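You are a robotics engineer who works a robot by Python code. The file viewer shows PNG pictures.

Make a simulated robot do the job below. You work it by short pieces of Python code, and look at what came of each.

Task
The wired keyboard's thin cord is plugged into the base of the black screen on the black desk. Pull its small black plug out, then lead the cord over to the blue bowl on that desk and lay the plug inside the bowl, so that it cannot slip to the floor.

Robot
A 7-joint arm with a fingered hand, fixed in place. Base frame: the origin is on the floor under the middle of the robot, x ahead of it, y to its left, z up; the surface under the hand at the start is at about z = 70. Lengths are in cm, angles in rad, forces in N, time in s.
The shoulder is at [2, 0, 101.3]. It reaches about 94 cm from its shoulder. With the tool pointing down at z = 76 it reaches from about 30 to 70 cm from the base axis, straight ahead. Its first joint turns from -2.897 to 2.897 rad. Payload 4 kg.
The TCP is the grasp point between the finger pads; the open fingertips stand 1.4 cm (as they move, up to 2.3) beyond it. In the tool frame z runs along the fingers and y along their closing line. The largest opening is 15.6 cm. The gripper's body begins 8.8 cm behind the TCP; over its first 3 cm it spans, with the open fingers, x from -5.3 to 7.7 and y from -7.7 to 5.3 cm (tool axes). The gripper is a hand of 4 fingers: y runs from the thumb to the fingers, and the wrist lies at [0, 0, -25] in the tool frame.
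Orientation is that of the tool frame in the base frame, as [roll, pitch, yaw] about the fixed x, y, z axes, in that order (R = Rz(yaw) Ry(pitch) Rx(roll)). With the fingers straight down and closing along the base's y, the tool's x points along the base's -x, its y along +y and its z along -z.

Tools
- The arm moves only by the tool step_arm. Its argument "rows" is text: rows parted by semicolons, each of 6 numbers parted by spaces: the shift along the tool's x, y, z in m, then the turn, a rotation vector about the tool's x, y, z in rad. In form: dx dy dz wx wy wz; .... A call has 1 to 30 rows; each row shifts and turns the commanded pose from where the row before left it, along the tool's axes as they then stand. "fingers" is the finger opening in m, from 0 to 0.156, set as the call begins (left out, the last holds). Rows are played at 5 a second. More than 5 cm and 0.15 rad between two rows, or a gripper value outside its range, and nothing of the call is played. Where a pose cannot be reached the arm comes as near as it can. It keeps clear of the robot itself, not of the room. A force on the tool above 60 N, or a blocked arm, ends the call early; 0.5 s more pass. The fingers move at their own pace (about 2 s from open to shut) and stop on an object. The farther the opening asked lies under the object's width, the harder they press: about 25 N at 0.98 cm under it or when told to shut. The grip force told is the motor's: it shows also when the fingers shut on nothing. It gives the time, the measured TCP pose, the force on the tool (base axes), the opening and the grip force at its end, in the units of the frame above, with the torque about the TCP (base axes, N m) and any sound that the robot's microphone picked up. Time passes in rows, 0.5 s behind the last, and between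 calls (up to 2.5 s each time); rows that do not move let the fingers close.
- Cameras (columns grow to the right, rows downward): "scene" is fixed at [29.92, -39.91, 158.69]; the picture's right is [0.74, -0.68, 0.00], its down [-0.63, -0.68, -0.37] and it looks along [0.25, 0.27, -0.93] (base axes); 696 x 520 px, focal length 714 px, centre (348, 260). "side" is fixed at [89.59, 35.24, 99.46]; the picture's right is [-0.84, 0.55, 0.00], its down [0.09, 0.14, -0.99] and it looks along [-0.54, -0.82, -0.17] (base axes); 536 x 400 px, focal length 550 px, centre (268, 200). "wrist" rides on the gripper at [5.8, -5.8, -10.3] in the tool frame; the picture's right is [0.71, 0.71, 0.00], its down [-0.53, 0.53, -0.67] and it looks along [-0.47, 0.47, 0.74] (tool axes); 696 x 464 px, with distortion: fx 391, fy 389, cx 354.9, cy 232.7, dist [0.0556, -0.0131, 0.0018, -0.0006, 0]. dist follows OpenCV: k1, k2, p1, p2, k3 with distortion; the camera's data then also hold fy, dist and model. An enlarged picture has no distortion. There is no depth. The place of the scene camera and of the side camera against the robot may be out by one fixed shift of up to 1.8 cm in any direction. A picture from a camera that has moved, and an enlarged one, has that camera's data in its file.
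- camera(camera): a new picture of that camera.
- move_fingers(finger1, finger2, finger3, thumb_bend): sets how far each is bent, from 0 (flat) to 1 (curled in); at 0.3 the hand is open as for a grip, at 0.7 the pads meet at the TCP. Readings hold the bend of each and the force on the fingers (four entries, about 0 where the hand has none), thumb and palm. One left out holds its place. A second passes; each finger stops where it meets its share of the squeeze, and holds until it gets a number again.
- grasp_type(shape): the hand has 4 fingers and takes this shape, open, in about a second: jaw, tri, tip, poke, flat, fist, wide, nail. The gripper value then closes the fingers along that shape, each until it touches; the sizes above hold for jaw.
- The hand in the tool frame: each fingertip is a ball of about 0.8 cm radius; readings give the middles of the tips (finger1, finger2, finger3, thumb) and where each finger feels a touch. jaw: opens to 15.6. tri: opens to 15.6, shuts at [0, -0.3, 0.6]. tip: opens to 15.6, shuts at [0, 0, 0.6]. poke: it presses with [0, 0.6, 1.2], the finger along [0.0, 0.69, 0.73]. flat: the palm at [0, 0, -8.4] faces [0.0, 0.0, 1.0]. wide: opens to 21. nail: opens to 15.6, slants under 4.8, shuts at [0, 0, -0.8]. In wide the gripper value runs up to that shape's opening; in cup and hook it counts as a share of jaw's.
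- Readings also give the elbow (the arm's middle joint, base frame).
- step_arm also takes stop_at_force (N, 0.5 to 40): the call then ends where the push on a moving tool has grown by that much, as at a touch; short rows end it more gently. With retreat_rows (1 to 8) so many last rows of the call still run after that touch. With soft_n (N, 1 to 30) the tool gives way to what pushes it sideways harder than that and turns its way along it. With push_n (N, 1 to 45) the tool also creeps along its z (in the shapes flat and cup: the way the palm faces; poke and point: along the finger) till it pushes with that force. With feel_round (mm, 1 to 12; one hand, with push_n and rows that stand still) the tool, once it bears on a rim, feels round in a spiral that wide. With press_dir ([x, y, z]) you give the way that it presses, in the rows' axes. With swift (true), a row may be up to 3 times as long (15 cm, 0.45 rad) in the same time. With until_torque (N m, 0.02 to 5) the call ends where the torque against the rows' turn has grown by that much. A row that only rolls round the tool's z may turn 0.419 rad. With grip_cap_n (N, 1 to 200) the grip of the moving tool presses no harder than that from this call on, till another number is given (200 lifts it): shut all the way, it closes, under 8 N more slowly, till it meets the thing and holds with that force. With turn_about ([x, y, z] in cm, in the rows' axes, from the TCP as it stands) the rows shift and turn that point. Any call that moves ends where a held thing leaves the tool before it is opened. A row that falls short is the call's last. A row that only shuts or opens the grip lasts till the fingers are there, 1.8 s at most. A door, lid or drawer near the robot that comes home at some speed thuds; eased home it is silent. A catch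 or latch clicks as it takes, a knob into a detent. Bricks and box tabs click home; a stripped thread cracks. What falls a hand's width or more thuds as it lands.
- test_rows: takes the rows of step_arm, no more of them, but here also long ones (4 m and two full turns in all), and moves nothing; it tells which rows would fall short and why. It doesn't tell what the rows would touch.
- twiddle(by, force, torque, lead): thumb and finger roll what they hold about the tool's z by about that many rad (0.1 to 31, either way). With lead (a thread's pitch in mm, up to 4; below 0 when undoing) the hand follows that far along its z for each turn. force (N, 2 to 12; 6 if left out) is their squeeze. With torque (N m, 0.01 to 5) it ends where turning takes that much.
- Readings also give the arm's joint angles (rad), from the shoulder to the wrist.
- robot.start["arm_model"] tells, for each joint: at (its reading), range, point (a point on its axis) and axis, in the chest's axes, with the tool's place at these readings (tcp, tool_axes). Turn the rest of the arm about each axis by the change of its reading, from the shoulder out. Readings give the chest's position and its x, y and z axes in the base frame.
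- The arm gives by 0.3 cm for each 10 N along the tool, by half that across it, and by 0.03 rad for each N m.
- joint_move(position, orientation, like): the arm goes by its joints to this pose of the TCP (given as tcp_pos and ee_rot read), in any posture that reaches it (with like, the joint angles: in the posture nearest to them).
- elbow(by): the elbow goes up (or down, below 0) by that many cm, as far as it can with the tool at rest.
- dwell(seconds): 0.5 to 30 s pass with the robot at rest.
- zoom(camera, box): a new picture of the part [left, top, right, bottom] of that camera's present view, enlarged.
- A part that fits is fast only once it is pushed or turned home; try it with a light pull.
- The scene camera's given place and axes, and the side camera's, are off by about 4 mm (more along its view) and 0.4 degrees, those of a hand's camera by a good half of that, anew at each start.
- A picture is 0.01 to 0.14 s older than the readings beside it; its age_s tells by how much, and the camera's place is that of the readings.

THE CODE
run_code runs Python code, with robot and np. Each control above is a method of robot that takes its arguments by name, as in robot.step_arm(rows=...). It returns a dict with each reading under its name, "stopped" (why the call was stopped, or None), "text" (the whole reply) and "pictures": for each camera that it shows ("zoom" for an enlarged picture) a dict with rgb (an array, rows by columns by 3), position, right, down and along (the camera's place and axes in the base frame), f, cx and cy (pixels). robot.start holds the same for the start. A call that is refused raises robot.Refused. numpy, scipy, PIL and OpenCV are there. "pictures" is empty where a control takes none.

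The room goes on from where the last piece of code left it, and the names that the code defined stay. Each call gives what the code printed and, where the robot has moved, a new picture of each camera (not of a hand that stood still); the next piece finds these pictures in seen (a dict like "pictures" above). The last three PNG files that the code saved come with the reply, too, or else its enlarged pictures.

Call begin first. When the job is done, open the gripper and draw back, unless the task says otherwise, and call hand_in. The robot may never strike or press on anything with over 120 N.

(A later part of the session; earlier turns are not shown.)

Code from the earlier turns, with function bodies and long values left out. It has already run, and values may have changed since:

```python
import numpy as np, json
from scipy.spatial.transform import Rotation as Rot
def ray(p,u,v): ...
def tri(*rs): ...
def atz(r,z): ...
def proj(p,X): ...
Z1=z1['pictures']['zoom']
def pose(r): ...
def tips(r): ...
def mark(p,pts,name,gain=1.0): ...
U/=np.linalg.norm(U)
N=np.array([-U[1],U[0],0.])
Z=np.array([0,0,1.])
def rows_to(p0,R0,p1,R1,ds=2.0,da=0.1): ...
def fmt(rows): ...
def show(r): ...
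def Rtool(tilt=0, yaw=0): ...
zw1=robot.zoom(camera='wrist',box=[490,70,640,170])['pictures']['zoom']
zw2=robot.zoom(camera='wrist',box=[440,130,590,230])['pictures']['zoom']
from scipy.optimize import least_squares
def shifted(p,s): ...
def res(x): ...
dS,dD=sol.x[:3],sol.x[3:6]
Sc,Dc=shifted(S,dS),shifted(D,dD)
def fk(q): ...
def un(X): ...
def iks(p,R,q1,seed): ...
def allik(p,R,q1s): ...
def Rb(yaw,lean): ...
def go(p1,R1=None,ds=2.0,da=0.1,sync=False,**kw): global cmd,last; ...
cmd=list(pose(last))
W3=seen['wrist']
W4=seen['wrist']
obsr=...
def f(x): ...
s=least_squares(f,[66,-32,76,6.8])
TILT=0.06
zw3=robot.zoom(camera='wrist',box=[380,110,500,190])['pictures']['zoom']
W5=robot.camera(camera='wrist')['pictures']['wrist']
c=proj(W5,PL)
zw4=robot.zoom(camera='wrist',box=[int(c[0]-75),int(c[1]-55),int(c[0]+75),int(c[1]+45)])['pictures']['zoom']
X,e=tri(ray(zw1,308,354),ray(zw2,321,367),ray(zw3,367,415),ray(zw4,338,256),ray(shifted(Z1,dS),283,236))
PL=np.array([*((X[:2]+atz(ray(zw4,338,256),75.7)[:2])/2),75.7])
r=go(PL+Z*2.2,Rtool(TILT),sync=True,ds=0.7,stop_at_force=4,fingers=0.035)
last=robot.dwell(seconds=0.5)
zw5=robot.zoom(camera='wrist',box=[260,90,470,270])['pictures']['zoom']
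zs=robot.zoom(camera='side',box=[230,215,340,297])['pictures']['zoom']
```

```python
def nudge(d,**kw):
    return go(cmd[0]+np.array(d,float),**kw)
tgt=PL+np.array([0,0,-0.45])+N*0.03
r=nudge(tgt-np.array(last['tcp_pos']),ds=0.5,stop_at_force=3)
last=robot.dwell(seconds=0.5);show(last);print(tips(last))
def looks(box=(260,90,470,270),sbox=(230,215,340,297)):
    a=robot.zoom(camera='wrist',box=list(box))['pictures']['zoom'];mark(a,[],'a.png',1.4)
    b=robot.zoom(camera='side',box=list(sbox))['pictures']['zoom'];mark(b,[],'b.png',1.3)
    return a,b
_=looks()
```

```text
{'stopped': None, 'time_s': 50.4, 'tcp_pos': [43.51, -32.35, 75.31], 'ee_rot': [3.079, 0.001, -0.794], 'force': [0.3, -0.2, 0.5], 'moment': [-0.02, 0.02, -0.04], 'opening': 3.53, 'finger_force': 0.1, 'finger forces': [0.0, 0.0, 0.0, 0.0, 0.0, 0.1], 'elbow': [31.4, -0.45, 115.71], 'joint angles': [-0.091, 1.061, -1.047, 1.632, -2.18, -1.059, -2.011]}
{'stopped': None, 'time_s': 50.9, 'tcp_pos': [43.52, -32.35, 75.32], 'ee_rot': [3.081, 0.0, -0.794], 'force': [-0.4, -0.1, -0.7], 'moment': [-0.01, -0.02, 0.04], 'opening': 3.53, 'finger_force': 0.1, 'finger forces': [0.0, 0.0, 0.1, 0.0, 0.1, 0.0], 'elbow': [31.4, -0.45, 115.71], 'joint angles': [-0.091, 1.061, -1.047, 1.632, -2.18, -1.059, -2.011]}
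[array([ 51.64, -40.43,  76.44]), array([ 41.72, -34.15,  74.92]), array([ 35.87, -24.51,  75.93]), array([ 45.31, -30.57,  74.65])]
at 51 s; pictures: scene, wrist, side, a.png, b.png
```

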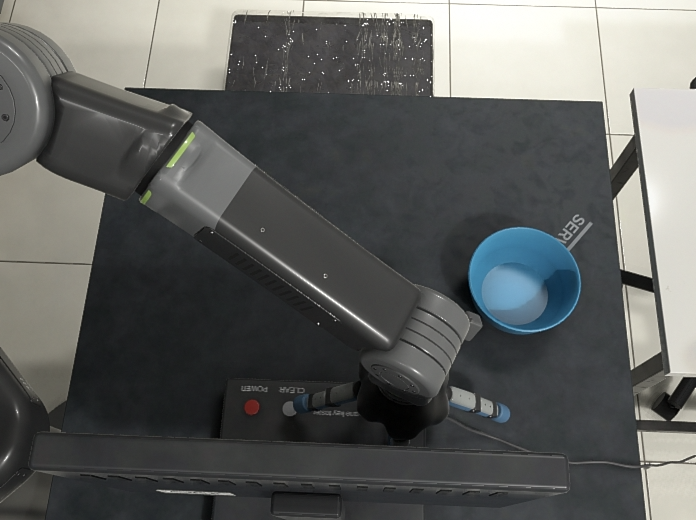

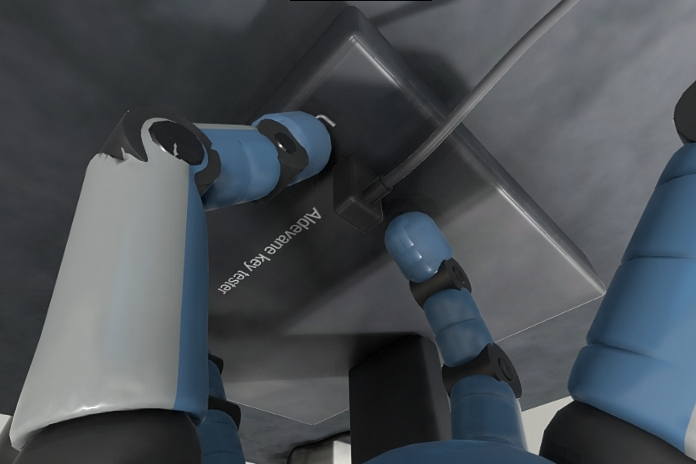

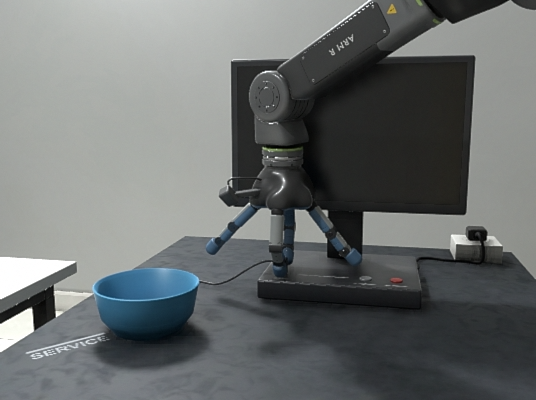

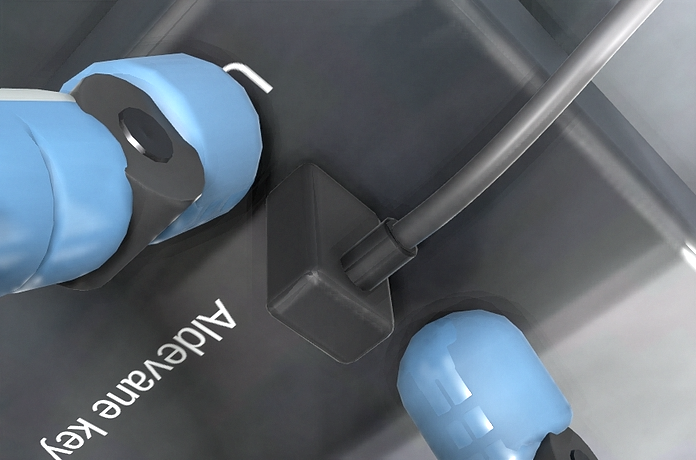

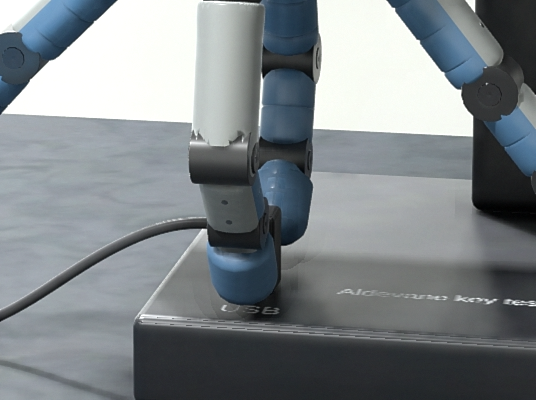

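```python
r=nudge(U*0.08-Z*0.08)
last=robot.step_arm(rows='; '.join(['0 0 0 0 0 0']*10),fingers=0.0,grip_cap_n=20);print(last['text'])
_=looks()
```

```text
{'stopped': None, 'time_s': 51.5, 'tcp_pos': [43.56, -32.3, 75.18], 'ee_rot': [3.079, 0.001, -0.794], 'force': [-0.4, 0.7, -0.3], 'moment': [-0.02, -0.01, 0.0], 'opening': 3.53, 'finger_force': 0.0, 'finger forces': [0.0, 0.0, 0.0, 0.1, 0.1, 0.0], 'elbow': [31.88, -0.71, 115.6], 'joint angles': [-0.087, 1.065, -1.045, 1.628, -2.18, -1.059, -2.009]}
time_s: 54.8
tcp_pos: [43.57, -32.35, 75.25]
ee_rot: [3.081, 0.0, -0.795]
force: [0.4, 0.4, -0.2]
mean force: [0.18, 0.43, 0.2]
moment: [0.0, 0.01, -0.01]
opening: 1.27
finger_force: 19.9
shape: tip
bend: [0.27, 0.68, 0.27, 0.66]
finger forces: [0.0, 16.6, 0.1, 0.1, 17.5, 0.1]
fingertips: [[8.93, 0.06, 0.49], [0.04, 1.23, 0.65], [-9.06, -0.06, 0.52], [-0.07, -1.42, 0.63]]
touch: [-, [-0.03, 0.66, 0.47], -, [0.05, -0.91, 0.59]]
joint angles: [-0.087, 1.065, -1.044, 1.628, -2.178, -1.059, -2.011]
elbow: [31.24, -0.38, 115.5]
joints allow a turn about the tool's z of: [5.061, -1.396]
chest position: [-0.03, -0.1, 101.37]
chest axes: [[1.0, 0.0, 0.0], [0.0, 1.0, 0.0], [0.0, 0.0, 1.0]]
at 55 s; pictures: scene, wrist, side, a.png, b.png
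```

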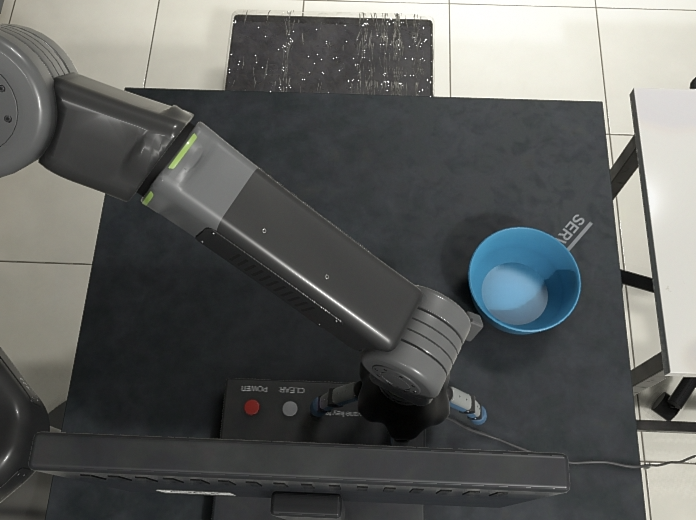

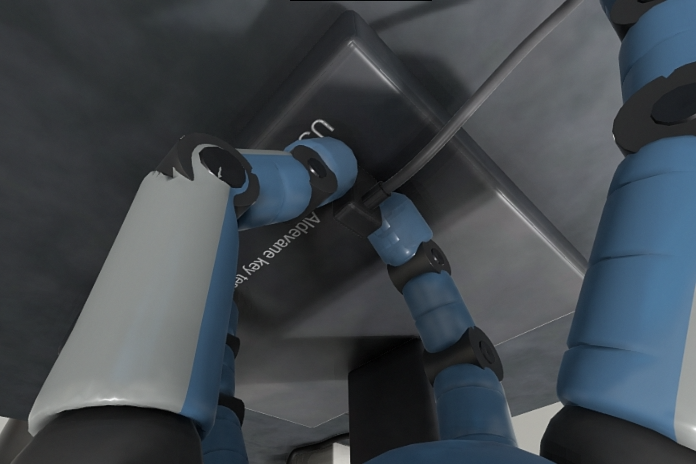

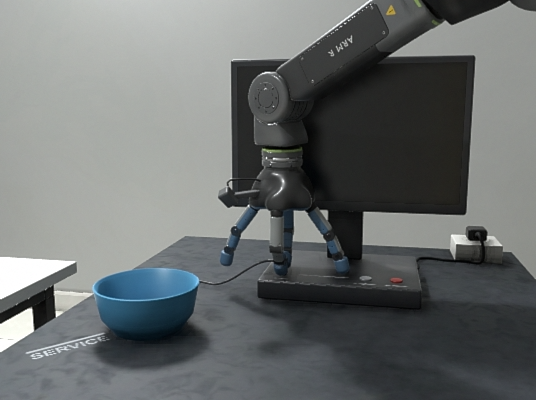

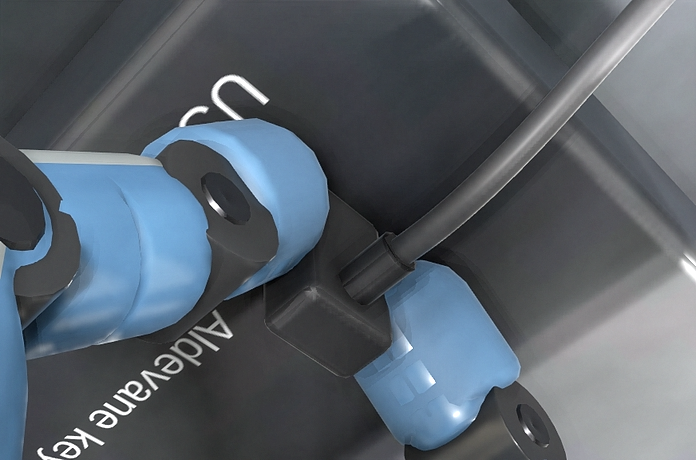

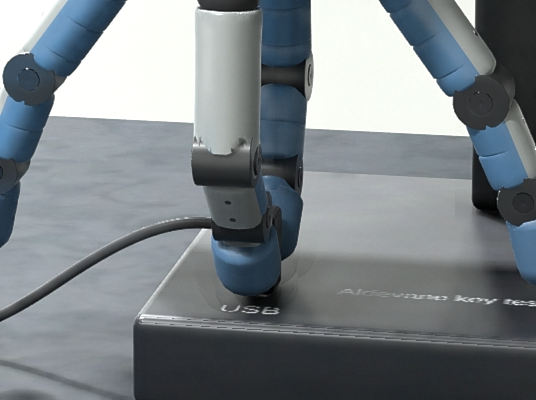

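```python
for k in range(4):
    r=nudge(Z*0.45,ds=0.15,stop_at_force=22)
    print(r.get('sound'),r['touch'] if 'touch' in r else '')
    if r['stopped'] or r['force'][2]<-22 or r['opening']<0.9: break
print(last['text'])
_=looks()
```

```text
{'stopped': None, 'time_s': 56.0, 'tcp_pos': [43.55, -32.37, 75.27], 'ee_rot': [3.082, 0.0, -0.794], 'force': [1.8, 0.8, -8.2], 'moment': [0.05, -0.01, 0.02], 'opening': 1.24, 'finger_force': 19.9, 'finger forces': [0.0, 15.4, 0.1, 0.0, 16.6, 0.0], 'elbow': [31.15, -0.9, 115.76], 'joint angles': [-0.086, 1.063, -1.045, 1.628, -2.18, -1.061, -2.011]}
None [None, [-0.02, 0.69, 0.6], None, [-0.06, -0.97, 0.58]]
{'stopped': None, 'time_s': 57.4, 'tcp_pos': [43.58, -32.41, 76.21], 'ee_rot': [3.079, -0.002, -0.793], 'force': [1.5, 0.8, -0.8], 'moment': [0.01, -0.04, -0.01], 'opening': 1.23, 'finger_force': 20.2, 'finger forces': [0.1, 16.9, 0.0, 0.1, 18.4, 0.0], 'elbow': [31.46, -0.69, 115.92], 'joint angles': [-0.091, 1.049, -1.058, 1.627, -2.192, -1.073, -2.005]}
None [None, [-0.07, 0.65, 0.53], None, [-0.08, -0.89, 0.6]]
{'stopped': None, 'time_s': 58.6, 'tcp_pos': [43.6, -32.42, 76.57], 'ee_rot': [3.079, -0.001, -0.793], 'force': [-0.5, -0.5, 0.4], 'moment': [-0.02, 0.0, 0.02], 'opening': 1.23, 'finger_force': 20.3, 'finger forces': [0.1, 17.6, 0.0, 0.1, 17.5, 0.1], 'elbow': [31.35, -0.41, 116.15], 'joint angles': [-0.094, 1.045, -1.061, 1.627, -2.197, -1.079, -2.002]}
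None [None, [-0.04, 0.69, 0.53], None, [-0.04, -1.01, 0.58]]
{'stopped': None, 'time_s': 59.8, 'tcp_pos': [43.61, -32.24, 76.98], 'ee_rot': [3.079, -0.001, -0.793], 'force': [-0.4, -0.1, -0.9], 'moment': [-0.05, -0.02, -0.03], 'opening': 1.23, 'finger_force': 19.3, 'finger forces': [0.1, 17.6, 0.1, 0.0, 17.5, 0.1], 'elbow': [30.95, -0.33, 116.28], 'joint angles': [-0.098, 1.038, -1.066, 1.627, -2.203, -1.086, -2.0]}
None [None, [-0.02, 0.73, 0.57], None, [0.01, -0.87, 0.57]]
time_s: 59.8
tcp_pos: [43.61, -32.24, 76.98]
ee_rot: [3.079, -0.001, -0.793]
force: [-0.4, -0.1, -0.9]
moment: [-0.05, -0.02, -0.03]
opening: 1.23
finger_force: 19.3
shape: tip
bend: [0.27, 0.68, 0.27, 0.66]
finger forces: [0.1, 17.6, 0.1, 0.0, 17.5, 0.1]
fingertips: [[8.93, 0.06, 0.49], [0.04, 1.23, 0.65], [-9.06, -0.06, 0.52], [0.04, -1.46, 0.47]]
touch: [-, [-0.02, 0.73, 0.57], -, [0.01, -0.87, 0.57]]
joint angles: [-0.098, 1.038, -1.066, 1.627, -2.203, -1.086, -2.0]
elbow: [30.95, -0.33, 116.28]
joints allow a turn about the tool's z of: [5.061, -1.396]
chest position: [-0.03, -0.1, 101.37]
chest axes: [[1.0, 0.0, 0.0], [0.0, 1.0, 0.0], [0.0, 0.0, 1.0]]
at 60 s; pictures: scene, wrist, side, a.png, b.png
```

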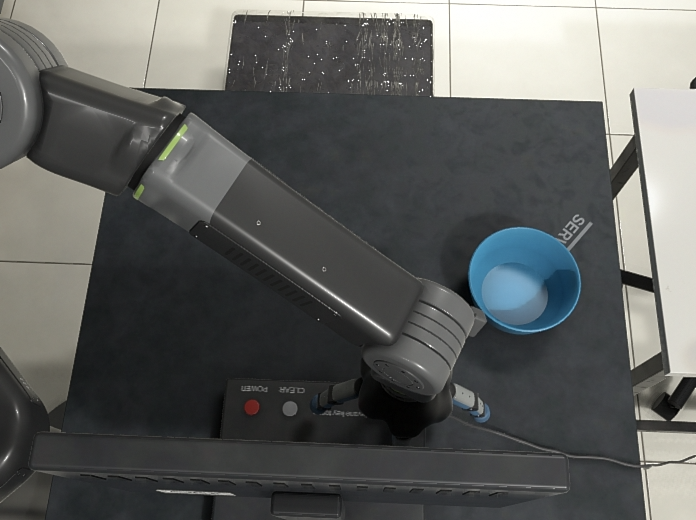

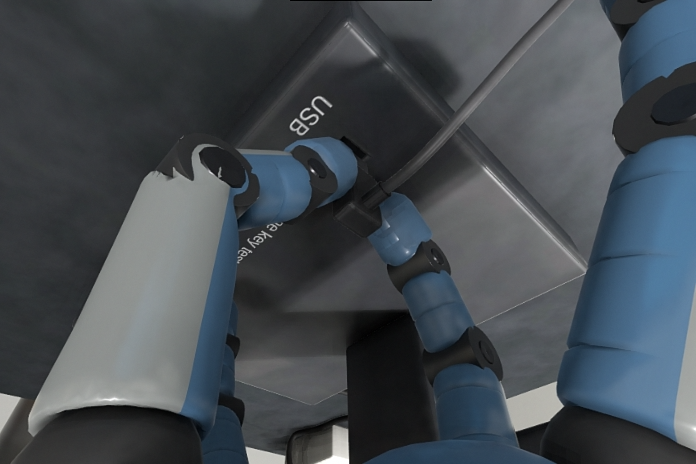

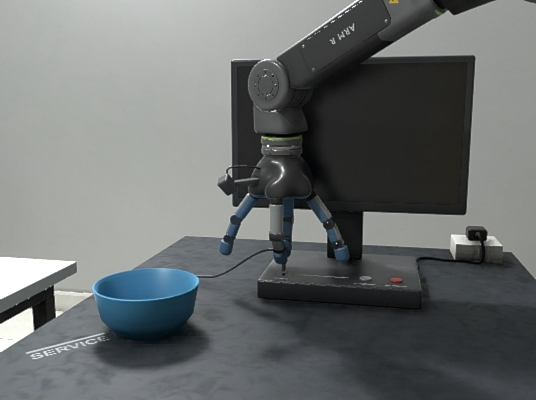

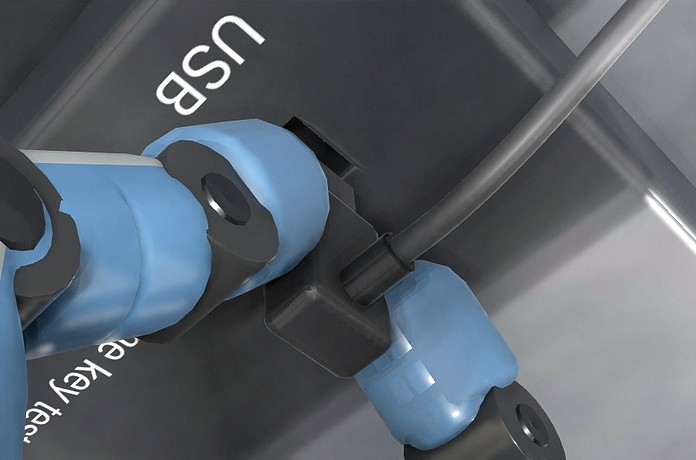

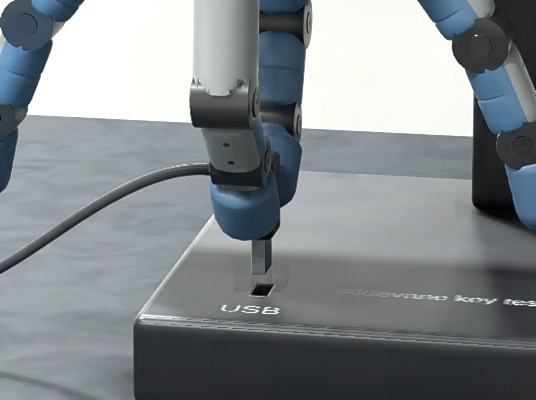

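```python
r=nudge(Z*2.5+N*0.5,ds=0.8,stop_at_force=6)
r=go([50,-29,84],Rtool(TILT,-0.15),ds=1.0,stop_at_force=6);print(un(r['elbow']),r['fingertips'])
```

```text
{'stopped': None, 'time_s': 61.2, 'tcp_pos': [43.97, -32.11, 79.3], 'ee_rot': [3.079, -0.001, -0.796], 'force': [0.4, 0.3, -1.2], 'moment': [0.02, 0.01, 0.02], 'opening': 1.24, 'finger_force': 19.5, 'finger forces': [0.1, 19.0, 0.0, 0.1, 19.0, 0.0], 'elbow': [30.72, 0.16, 117.33], 'joint angles': [-0.12, 1.004, -1.098, 1.621, -2.236, -1.122, -1.977]}
{'stopped': None, 'time_s': 65.1, 'tcp_pos': [49.9, -28.79, 84.17], 'ee_rot': [3.078, 0.001, -0.937], 'force': [0.6, -0.3, 0.2], 'moment': [0.0, -0.01, 0.02], 'opening': 1.24, 'finger_force': 20.5, 'finger forces': [0.0, 19.1, 0.0, 0.0, 19.0, 0.0], 'elbow': [30.84, 1.64, 116.87], 'joint angles': [-0.169, 1.019, -1.145, 1.431, -2.269, -1.285, -1.662]}
[-43.53  22.8  116.87] [[8.93, 0.06, 0.49], [0.01, 1.2, 0.45], [-9.06, -0.06, 0.52], [-0.01, -1.45, 0.61]]
at 65 s; pictures: scene, wrist, side
```

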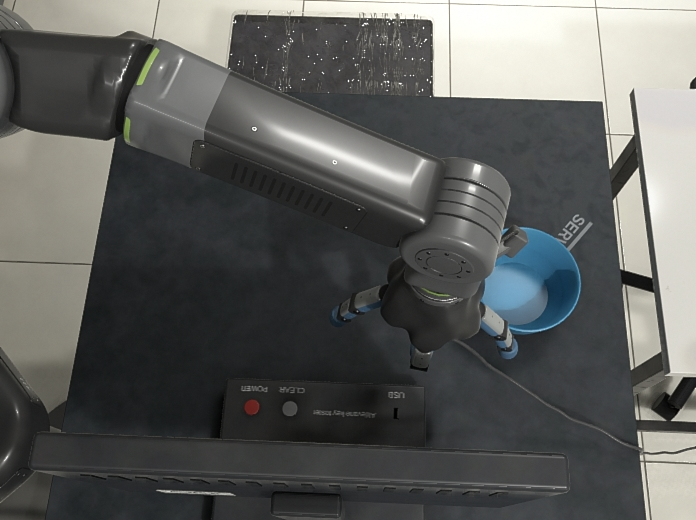

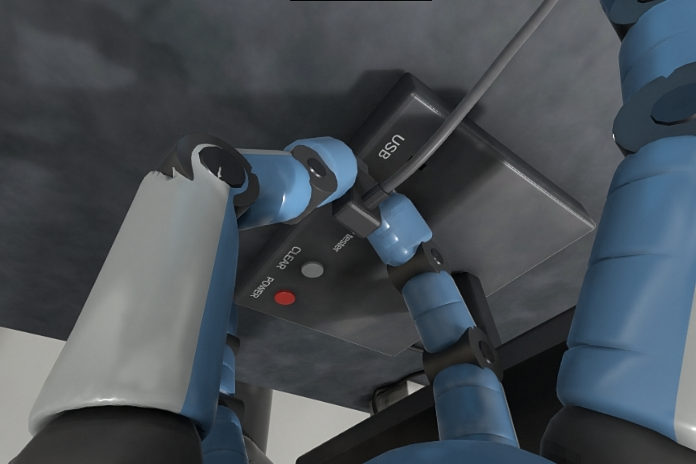

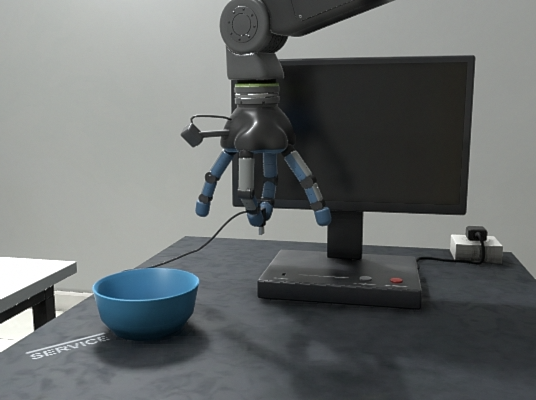

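```python
def Rl(yaw,lean):
    return Rtool(0,yaw)@Rot.from_rotvec([lean,0,0]).as_matrix()
print(Rl(-0.65,0.27))
RB=Rl(-0.65,0.27)
print(robot.test_rows(rows=fmt(rows_to(*cmd,np.array([67,-30,86.]),RB)+rows_to(np.array([67,-30,86.]),RB,np.array([67,-30,73.]),RB)))['text'])
r=go([58,-29.5,86],Rl(-0.4,0.12),ds=1.0,stop_at_force=6,sync=True)
r=go([67,-30,86],RB,ds=1.0,stop_at_force=6);print(un(r['elbow']))
```

```text
[[ 0.13 -0.96  0.26]
 [-0.99 -0.12  0.03]
 [ 0.   -0.27 -0.96]]
every row is in reach
fingertips at the last pose, as now bent (base frame): [[68.2, -38.6, 72.6], [65.9, -29.9, 72.3], [65.9, -20.8, 72.6], [68.4, -29.6, 72.9]]
{'stopped': None, 'time_s': 69.1, 'tcp_pos': [58.21, -29.59, 85.91], 'ee_rot': [-3.021, 0.003, -1.202], 'force': [-1.0, -0.5, -0.8], 'moment': [-0.02, -0.02, -0.02], 'opening': 1.24, 'finger_force': 19.9, 'finger forces': [0.0, 18.9, 0.1, 0.0, 18.9, 0.1], 'elbow': [31.69, -3.35, 114.76], 'joint angles': [-0.002, 1.082, -1.073, 1.127, -2.114, -1.363, -1.33]}
{'stopped': None, 'time_s': 73.4, 'tcp_pos': [67.15, -30.28, 85.96], 'ee_rot': [-2.879, 0.002, -1.451], 'force': [0.2, -0.5, -0.1], 'moment': [-0.01, -0.03, 0.02], 'opening': 1.24, 'finger_force': 20.1, 'finger forces': [0.0, 18.9, 0.0, 0.0, 18.9, 0.0], 'elbow': [32.48, -7.75, 110.6], 'joint angles': [0.145, 1.216, -1.028, 0.757, -1.991, -1.33, -0.93]}
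[-35.68  17.39 110.6 ]
at 74 s; pictures: scene, wrist, side
```

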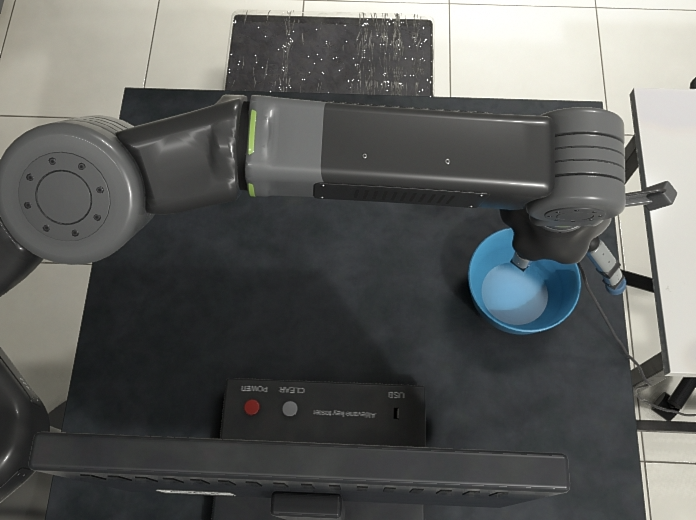

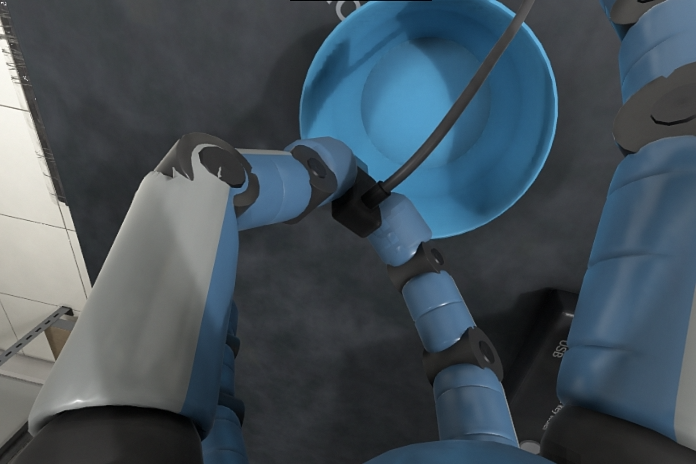

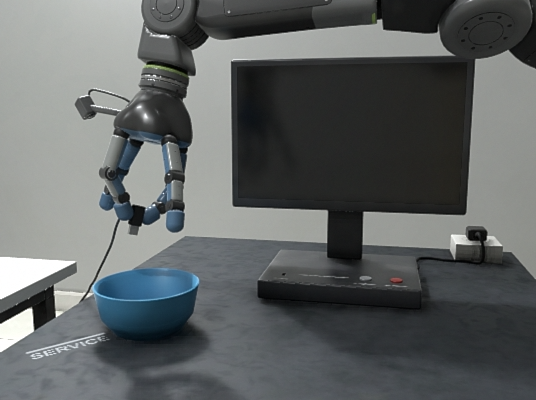

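```python
print('edge pt',atz(ray(Sc,632,360),70))
r=go([66.5,-30,80],RB,ds=1.0,stop_at_force=4,sync=True)
last=robot.move_fingers(finger1=0.0,finger3=0.0);print(last['text'])
last=robot.dwell(seconds=1.0);show(last);print(last['fingertips'],last['bend'])
a=robot.zoom(camera='scene',box=[440,200,696,420])['pictures']['zoom'];mark(a,[],'a.png',1.3)
b=robot.zoom(camera='side',box=[40,180,260,350])['pictures']['zoom'];mark(b,[],'b.png',1.3)
```

```text
edge pt [ 70.55 -47.6   70.  ]
{'stopped': None, 'time_s': 77.1, 'tcp_pos': [66.32, -29.65, 79.86], 'ee_rot': [-2.864, 0.001, -1.441], 'force': [0.9, -0.7, 0.5], 'moment': [0.03, 0.04, 0.0], 'opening': 1.24, 'finger_force': 19.5, 'finger forces': [0.0, 18.8, 0.0, 0.0, 19.0, 0.0], 'elbow': [33.04, -5.74, 109.69], 'joint angles': [0.091, 1.246, -0.99, 0.911, -1.951, -1.203, -1.035]}
time_s: 78.0
tcp_pos: [66.32, -29.68, 79.87]
ee_rot: [-2.864, 0.001, -1.441]
force: [0.3, -0.4, 0.7]
mean force: [0.04, -0.26, 0.13]
moment: [-0.01, 0.0, -0.01]
opening: 9.86
finger_force: 19.0
shape: fingers
bend: [0.08, 0.69, 0.01, 0.66]
finger forces: [0.1, 18.9, 0.0, 0.0, 18.9, 0.0]
fingertips: [[11.2, 0.0, -1.01], [0.01, 1.2, 0.45], [-11.32, 0.02, -1.09], [-0.01, -1.45, 0.61]]
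touch: [-, [0.04, 0.67, 0.6], -, [0.04, -0.95, 0.56]]
joint angles: [0.091, 1.246, -0.99, 0.911, -1.951, -1.203, -1.035]
elbow: [33.04, -5.74, 109.69]
chest position: [-0.03, -0.1, 101.37]
chest axes: [[1.0, 0.0, 0.0], [0.0, 1.0, 0.0], [0.0, 0.0, 1.0]]
{'stopped': None, 'time_s': 79.0, 'tcp_pos': [66.32, -29.68, 79.87], 'ee_rot': [-2.864, 0.001, -1.441], 'force': [-0.3, 0.5, -0.9], 'moment': [-0.02, -0.02, 0.0], 'opening': 10.07, 'finger_force': 19.0, 'finger forces': [0.1, 18.8, 0.0, 0.2, 18.8, 0.0], 'elbow': [33.04, -5.74, 109.69], 'joint angles': [0.091, 1.246, -0.99, 0.911, -1.951, -1.203, -1.035]}
[[11.37, -0.05, -1.1], [0.01, 1.2, 0.45], [-11.1, -0.04, -0.86], [-0.01, -1.45, 0.61]] [0.06, 0.69, 0.06, 0.66]
at 79 s; pictures: scene, wrist, side, a.png, b.png
```

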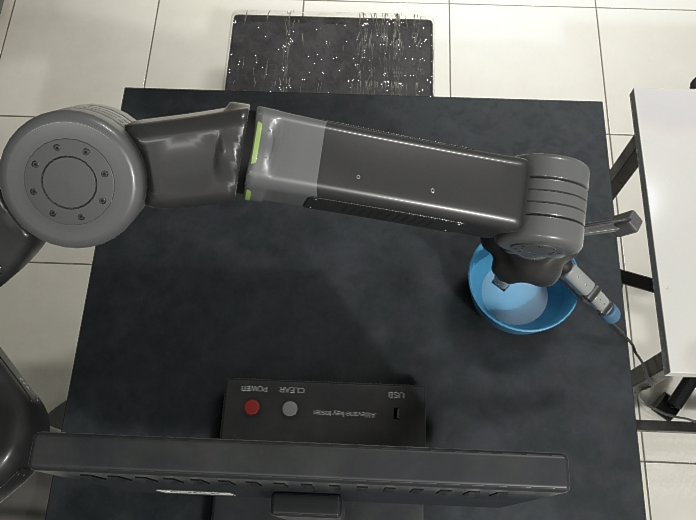

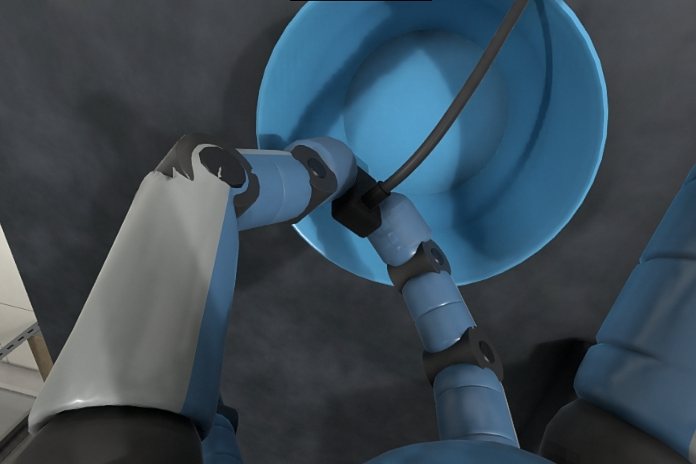

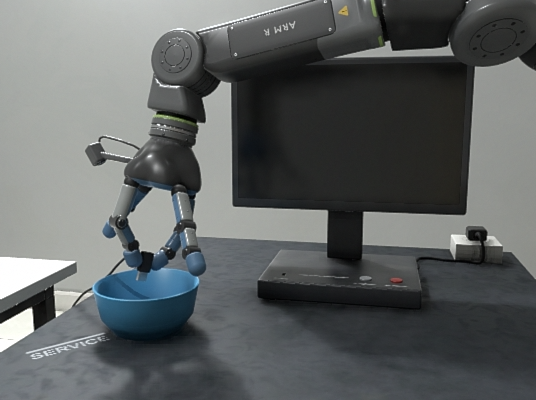

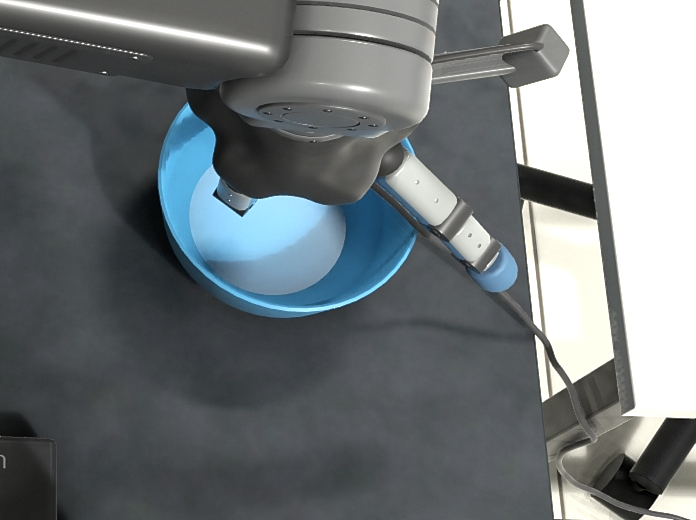

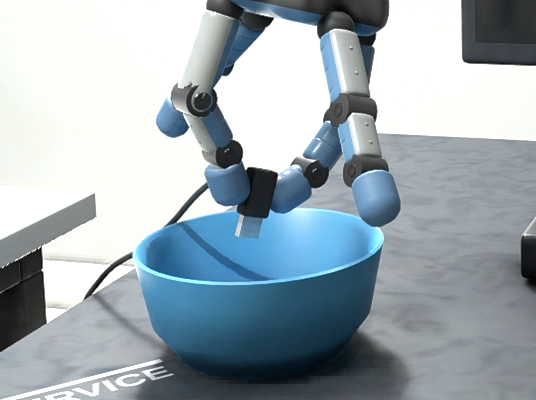

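```python
RB2=RB@Rot.from_rotvec([0,0.15,0]).as_matrix()
r=go([67.0,-29.4,78.5],RB2,ds=0.6,da=0.05,stop_at_force=3,sync=True)
r=go([67.0,-29.4,75.8],RB2,ds=0.5,stop_at_force=2.5,sync=True);print(un(r['elbow']),r['fingertips'])
def looks2():
    a=robot.zoom(camera='scene',box=[440,210,676,386])['pictures']['zoom'];mark(a,[],'a.png',1.2)
    b=robot.zoom(camera='side',box=[50,210,240,352])['pictures']['zoom'];mark(b,[],'b.png',1.2)
    return a,b
_=looks2()
```

```text
{'stopped': None, 'time_s': 80.4, 'tcp_pos': [67.06, -29.55, 78.89], 'ee_rot': [-2.87, -0.145, -1.488], 'force': [-0.3, 1.1, 0.5], 'moment': [-0.02, 0.01, -0.05], 'opening': 10.07, 'finger_force': 18.7, 'finger forces': [0.1, 18.9, 0.0, 0.0, 19.0, 0.1], 'elbow': [33.52, -2.28, 109.3], 'joint angles': [-0.03, 1.26, -1.047, 1.016, -1.976, -1.051, -0.991]}
{'stopped': None, 'time_s': 82.3, 'tcp_pos': [67.1, -29.49, 75.41], 'ee_rot': [-2.868, -0.145, -1.488], 'force': [0.1, -0.5, -0.1], 'moment': [0.01, -0.05, -0.01], 'opening': 10.07, 'finger_force': 18.8, 'finger forces': [0.1, 19.0, 0.1, 0.2, 18.9, 0.0], 'elbow': [33.96, -2.39, 108.19], 'joint angles': [-0.026, 1.3, -1.021, 1.023, -1.953, -1.0, -1.007]}
[-38.46  22.2  108.19] [[11.37, -0.05, -1.1], [0.01, 1.2, 0.45], [-11.1, -0.04, -0.86], [-0.01, -1.45, 0.61]]
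at 82 s; pictures: scene, wrist, side, a.png, b.png
```

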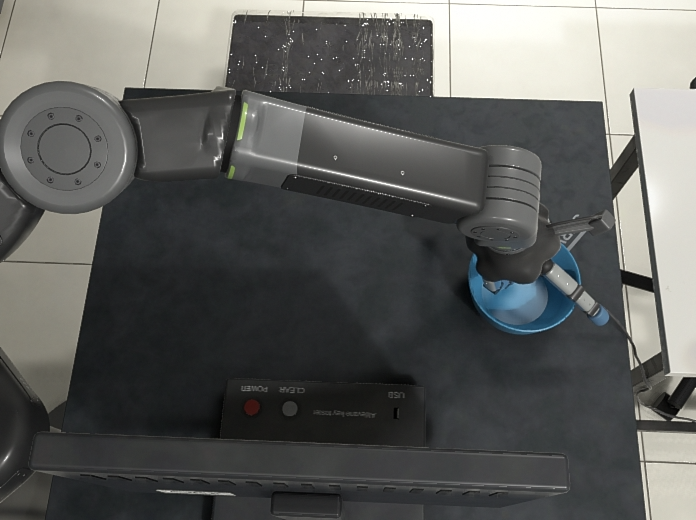

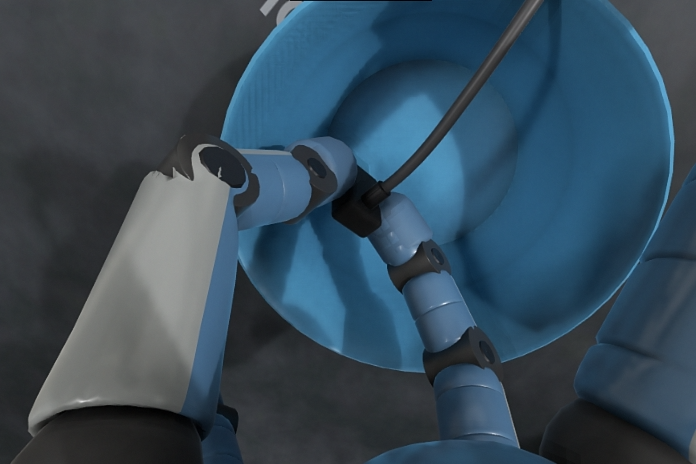

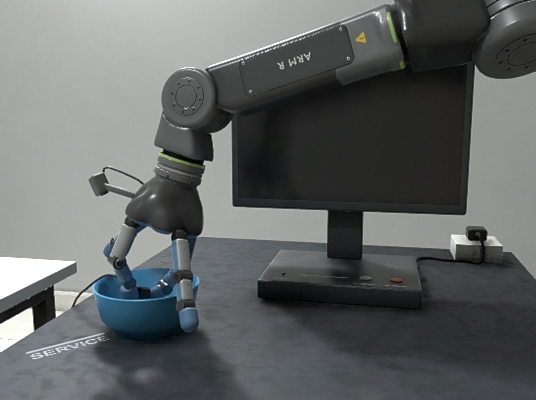

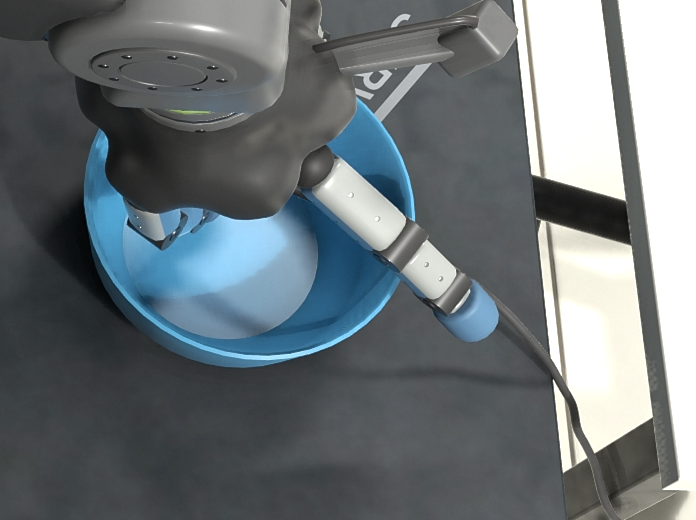

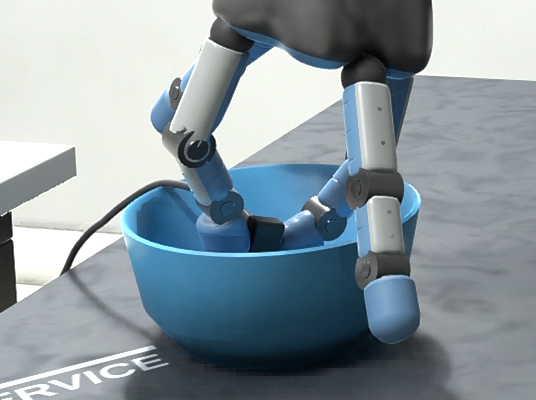

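```python
W6=seen['wrist']
obsb=[(W3,[(420,113),(440,72),(490,53),(524,82),(505,130),(460,152)]),(Sc,[(482,293),(548,293),(515,263),(515,324)]),(W6,[(415,61),(515,155),(345,100),(480,225)])]
def f(x): return [np.linalg.norm(atz(ray(p,*q),x[2])[:2]-x[:2])-x[3] for p,qs in obsb for q in qs]
s=least_squares(f,[66,-32,70.5,4]);print(s.x,np.abs(s.fun).max())
for k in range(4):
    r=nudge(-Z*0.45,ds=0.15,stop_at_force=1.8)
    if r['stopped'] or r['force'][2]>1.8: break
last=robot.dwell(seconds=1);print(last['text'])
_=looks2()
```

```text
[ 66.02 -31.41  70.4    4.21] 0.30696066229442653
{'stopped': None, 'time_s': 83.5, 'tcp_pos': [67.3, -29.31, 74.93], 'ee_rot': [-2.868, -0.145, -1.488], 'force': [0.5, -0.2, 0.7], 'moment': [0.01, 0.02, 0.01], 'opening': 10.07, 'finger_force': 18.6, 'finger forces': [0.1, 19.0, 0.1, 0.0, 18.8, 0.1], 'elbow': [34.01, -2.33, 107.78], 'joint angles': [-0.023, 1.312, -1.016, 1.012, -1.95, -0.995, -1.004]}
{'stopped': None, 'time_s': 84.7, 'tcp_pos': [67.1, -29.43, 74.57], 'ee_rot': [-2.87, -0.145, -1.488], 'force': [-0.9, -0.2, 0.4], 'moment': [0.01, 0.0, 0.0], 'opening': 10.07, 'finger_force': 19.5, 'finger forces': [0.0, 18.8, 0.0, 0.0, 19.0, 0.1], 'elbow': [34.21, -2.21, 107.69], 'joint angles': [-0.019, 1.318, -1.012, 1.014, -1.946, -0.99, -1.007]}
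{'stopped': None, 'time_s': 85.9, 'tcp_pos': [67.12, -29.34, 74.16], 'ee_rot': [-2.868, -0.145, -1.488], 'force': [0.3, -0.2, -0.7], 'moment': [-0.03, -0.04, -0.03], 'opening': 10.07, 'finger_force': 18.9, 'finger forces': [0.0, 18.8, 0.0, 0.0, 19.0, 0.0], 'elbow': [33.99, -2.36, 107.29], 'joint angles': [-0.023, 1.321, -1.011, 1.018, -1.944, -0.983, -1.009]}
{'stopped': None, 'time_s': 87.5, 'tcp_pos': [67.11, -29.29, 73.62], 'ee_rot': [-2.868, -0.145, -1.488], 'force': [0.5, 0.7, 0.1], 'moment': [-0.02, -0.06, 0.02], 'opening': 10.07, 'finger_force': 18.8, 'finger forces': [0.0, 19.0, 0.0, 0.0, 18.9, 0.0], 'elbow': [34.16, -2.59, 107.37], 'joint angles': [-0.019, 1.328, -1.005, 1.014, -1.941, -0.977, -1.011]}
time_s: 88.7
tcp_pos: [67.11, -29.29, 73.61]
ee_rot: [-2.868, -0.145, -1.488]
force: [0.0, 0.6, -1.3]
mean force: [0.07, -0.22, -0.07]
moment: [-0.03, -0.03, 0.0]
opening: 10.07
finger_force: 18.5
shape: fingers
bend: [0.06, 0.69, 0.06, 0.66]
finger forces: [0.0, 18.9, 0.1, 0.1, 18.9, 0.1]
fingertips: [[11.37, -0.05, -1.1], [0.01, 1.2, 0.45], [-11.1, -0.04, -0.86], [-0.01, -1.45, 0.61]]
touch: [-, [0.0, 0.8, 0.5], -, [0.05, -0.89, 0.58]]
joint angles: [-0.019, 1.328, -1.005, 1.014, -1.941, -0.976, -1.011]
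elbow: [34.16, -2.59, 107.37]
chest position: [-0.03, -0.1, 101.37]
chest axes: [[1.0, 0.0, 0.0], [0.0, 1.0, 0.0], [0.0, 0.0, 1.0]]
at 89 s; pictures: scene, wrist, side, a.png, b.png
```

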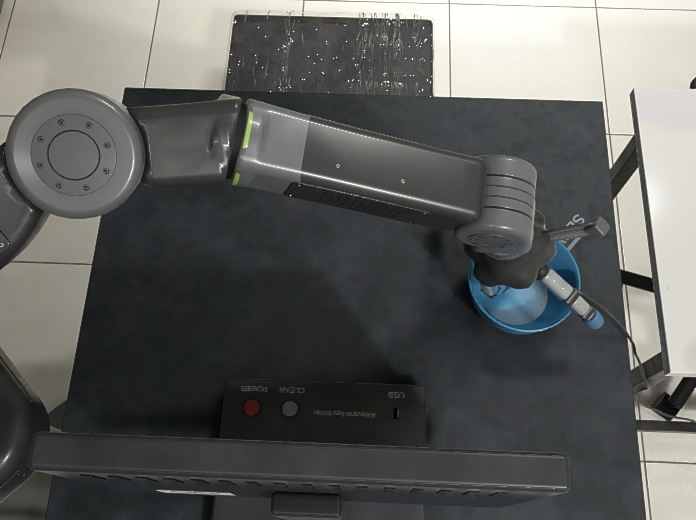

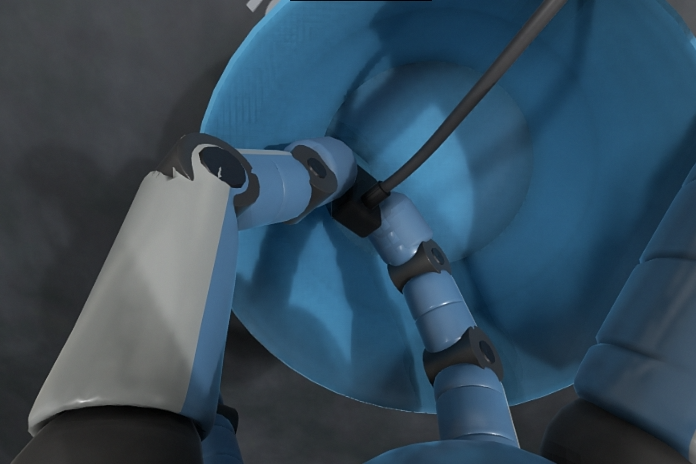

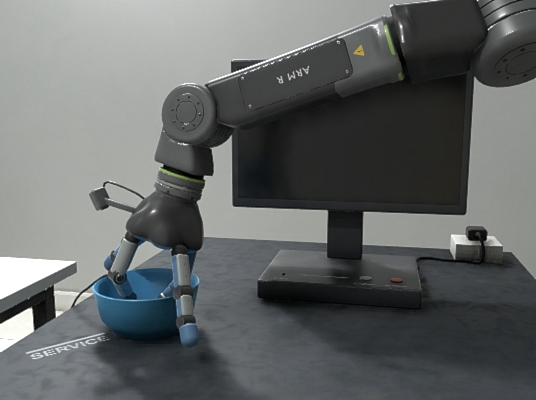

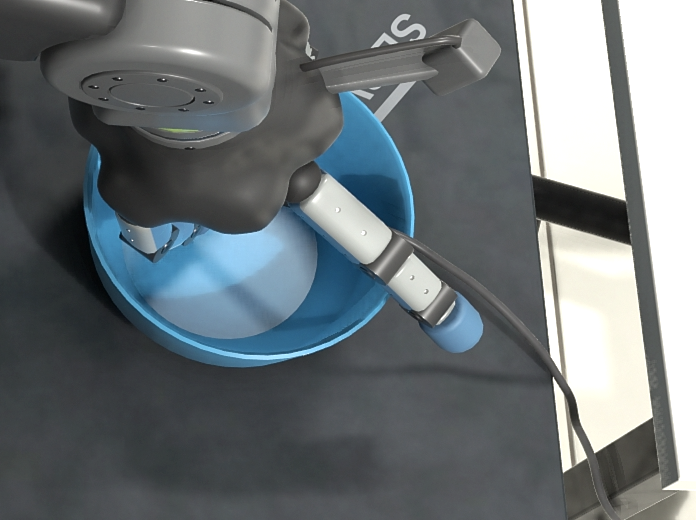

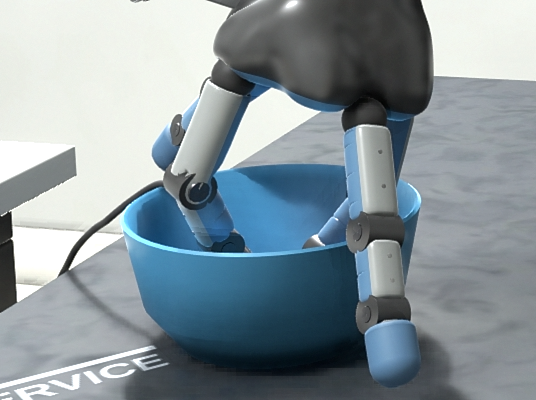

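```python
r=nudge(-Z*0.3,ds=0.1,stop_at_force=1.5)
last=robot.dwell(seconds=1);print(last['mean force'],last['tcp_pos'])
zb0=robot.zoom(camera='wrist',box=[260,90,470,270])['pictures']['zoom'];mark(zb0,[],'c.png',1.4)
last=robot.move_fingers(finger2=0.645,thumb_bend=0.60);print(last['text'])
last=robot.dwell(seconds=2);print(last['text'])
_=looks2()
```

```text
time_s: 90.1
tcp_pos: [66.95, -29.45, 73.54]
ee_rot: [-2.868, -0.145, -1.488]
force: [0.6, -0.2, 1.6]
moment: [0.01, 0.01, 0.01]
opening: 10.07
finger_force: 19.1
shape: fingers
bend: [0.06, 0.69, 0.06, 0.66]
finger forces: [0.0, 18.7, 0.0, 0.0, 19.3, 0.0]
fingertips: [[11.37, -0.05, -1.1], [0.01, 1.2, 0.45], [-11.1, -0.04, -0.86], [-0.01, -1.45, 0.61]]
touch: [-, [0.01, 0.69, 0.53], -, [0.04, -0.97, 0.57]]
joint angles: [-0.021, 1.328, -1.004, 1.021, -1.939, -0.972, -1.016]
elbow: [34.16, -2.59, 107.37]
joints allow a turn about the tool's z of: [4.014, -2.094]
chest position: [-0.03, -0.1, 101.37]
chest axes: [[1.0, 0.0, 0.0], [0.0, 1.0, 0.0], [0.0, 0.0, 1.0]]
stopped in row 3: the force on the tool changed by as much as was asked; the commanded pose now lies on the row's line, as far along as the tool got
[0.58, -0.15, 0.92] [66.96, -29.46, 73.54]
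time_s: 92.2
tcp_pos: [66.96, -29.46, 73.52]
ee_rot: [-2.868, -0.145, -1.488]
force: [0.5, 0.1, 0.3]
mean force: [0.1, 0.13, 0.19]
moment: [0.0, -0.02, -0.02]
opening: 10.35
finger_force: 0.1
shape: fingers
bend: [0.06, 0.64, 0.06, 0.6]
finger forces: [0.1, 0.0, 0.1, 0.0, 0.1, 0.0]
fingertips: [[11.37, -0.05, -1.1], [0.02, 2.0, 0.6], [-11.1, -0.04, -0.86], [0.05, -2.83, 0.62]]
joint angles: [-0.021, 1.328, -1.004, 1.019, -1.939, -0.972, -1.016]
elbow: [34.16, -2.59, 107.37]
chest position: [-0.03, -0.1, 101.37]
chest axes: [[1.0, 0.0, 0.0], [0.0, 1.0, 0.0], [0.0, 0.0, 1.0]]
time_s: 94.2
tcp_pos: [66.96, -29.46, 73.52]
ee_rot: [-2.868, -0.145, -1.488]
force: [0.9, -0.6, 0.0]
mean force: [-0.04, 0.03, -0.14]
moment: [0.04, 0.02, -0.02]
opening: 10.35
finger_force: 0.1
shape: fingers
bend: [0.06, 0.64, 0.06, 0.6]
finger forces: [0.0, 0.0, 0.1, 0.0, 0.0, 0.0]
fingertips: [[11.37, -0.05, -1.1], [0.02, 2.0, 0.6], [-11.1, -0.04, -0.86], [-0.02, -2.75, 0.67]]
joint angles: [-0.021, 1.328, -1.004, 1.019, -1.939, -0.972, -1.016]
elbow: [34.16, -2.59, 107.37]
chest position: [-0.03, -0.1, 101.37]
chest axes: [[1.0, 0.0, 0.0], [0.0, 1.0, 0.0], [0.0, 0.0, 1.0]]
at 94 s; pictures: scene, wrist, side, c.png, a.png, b.png
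```

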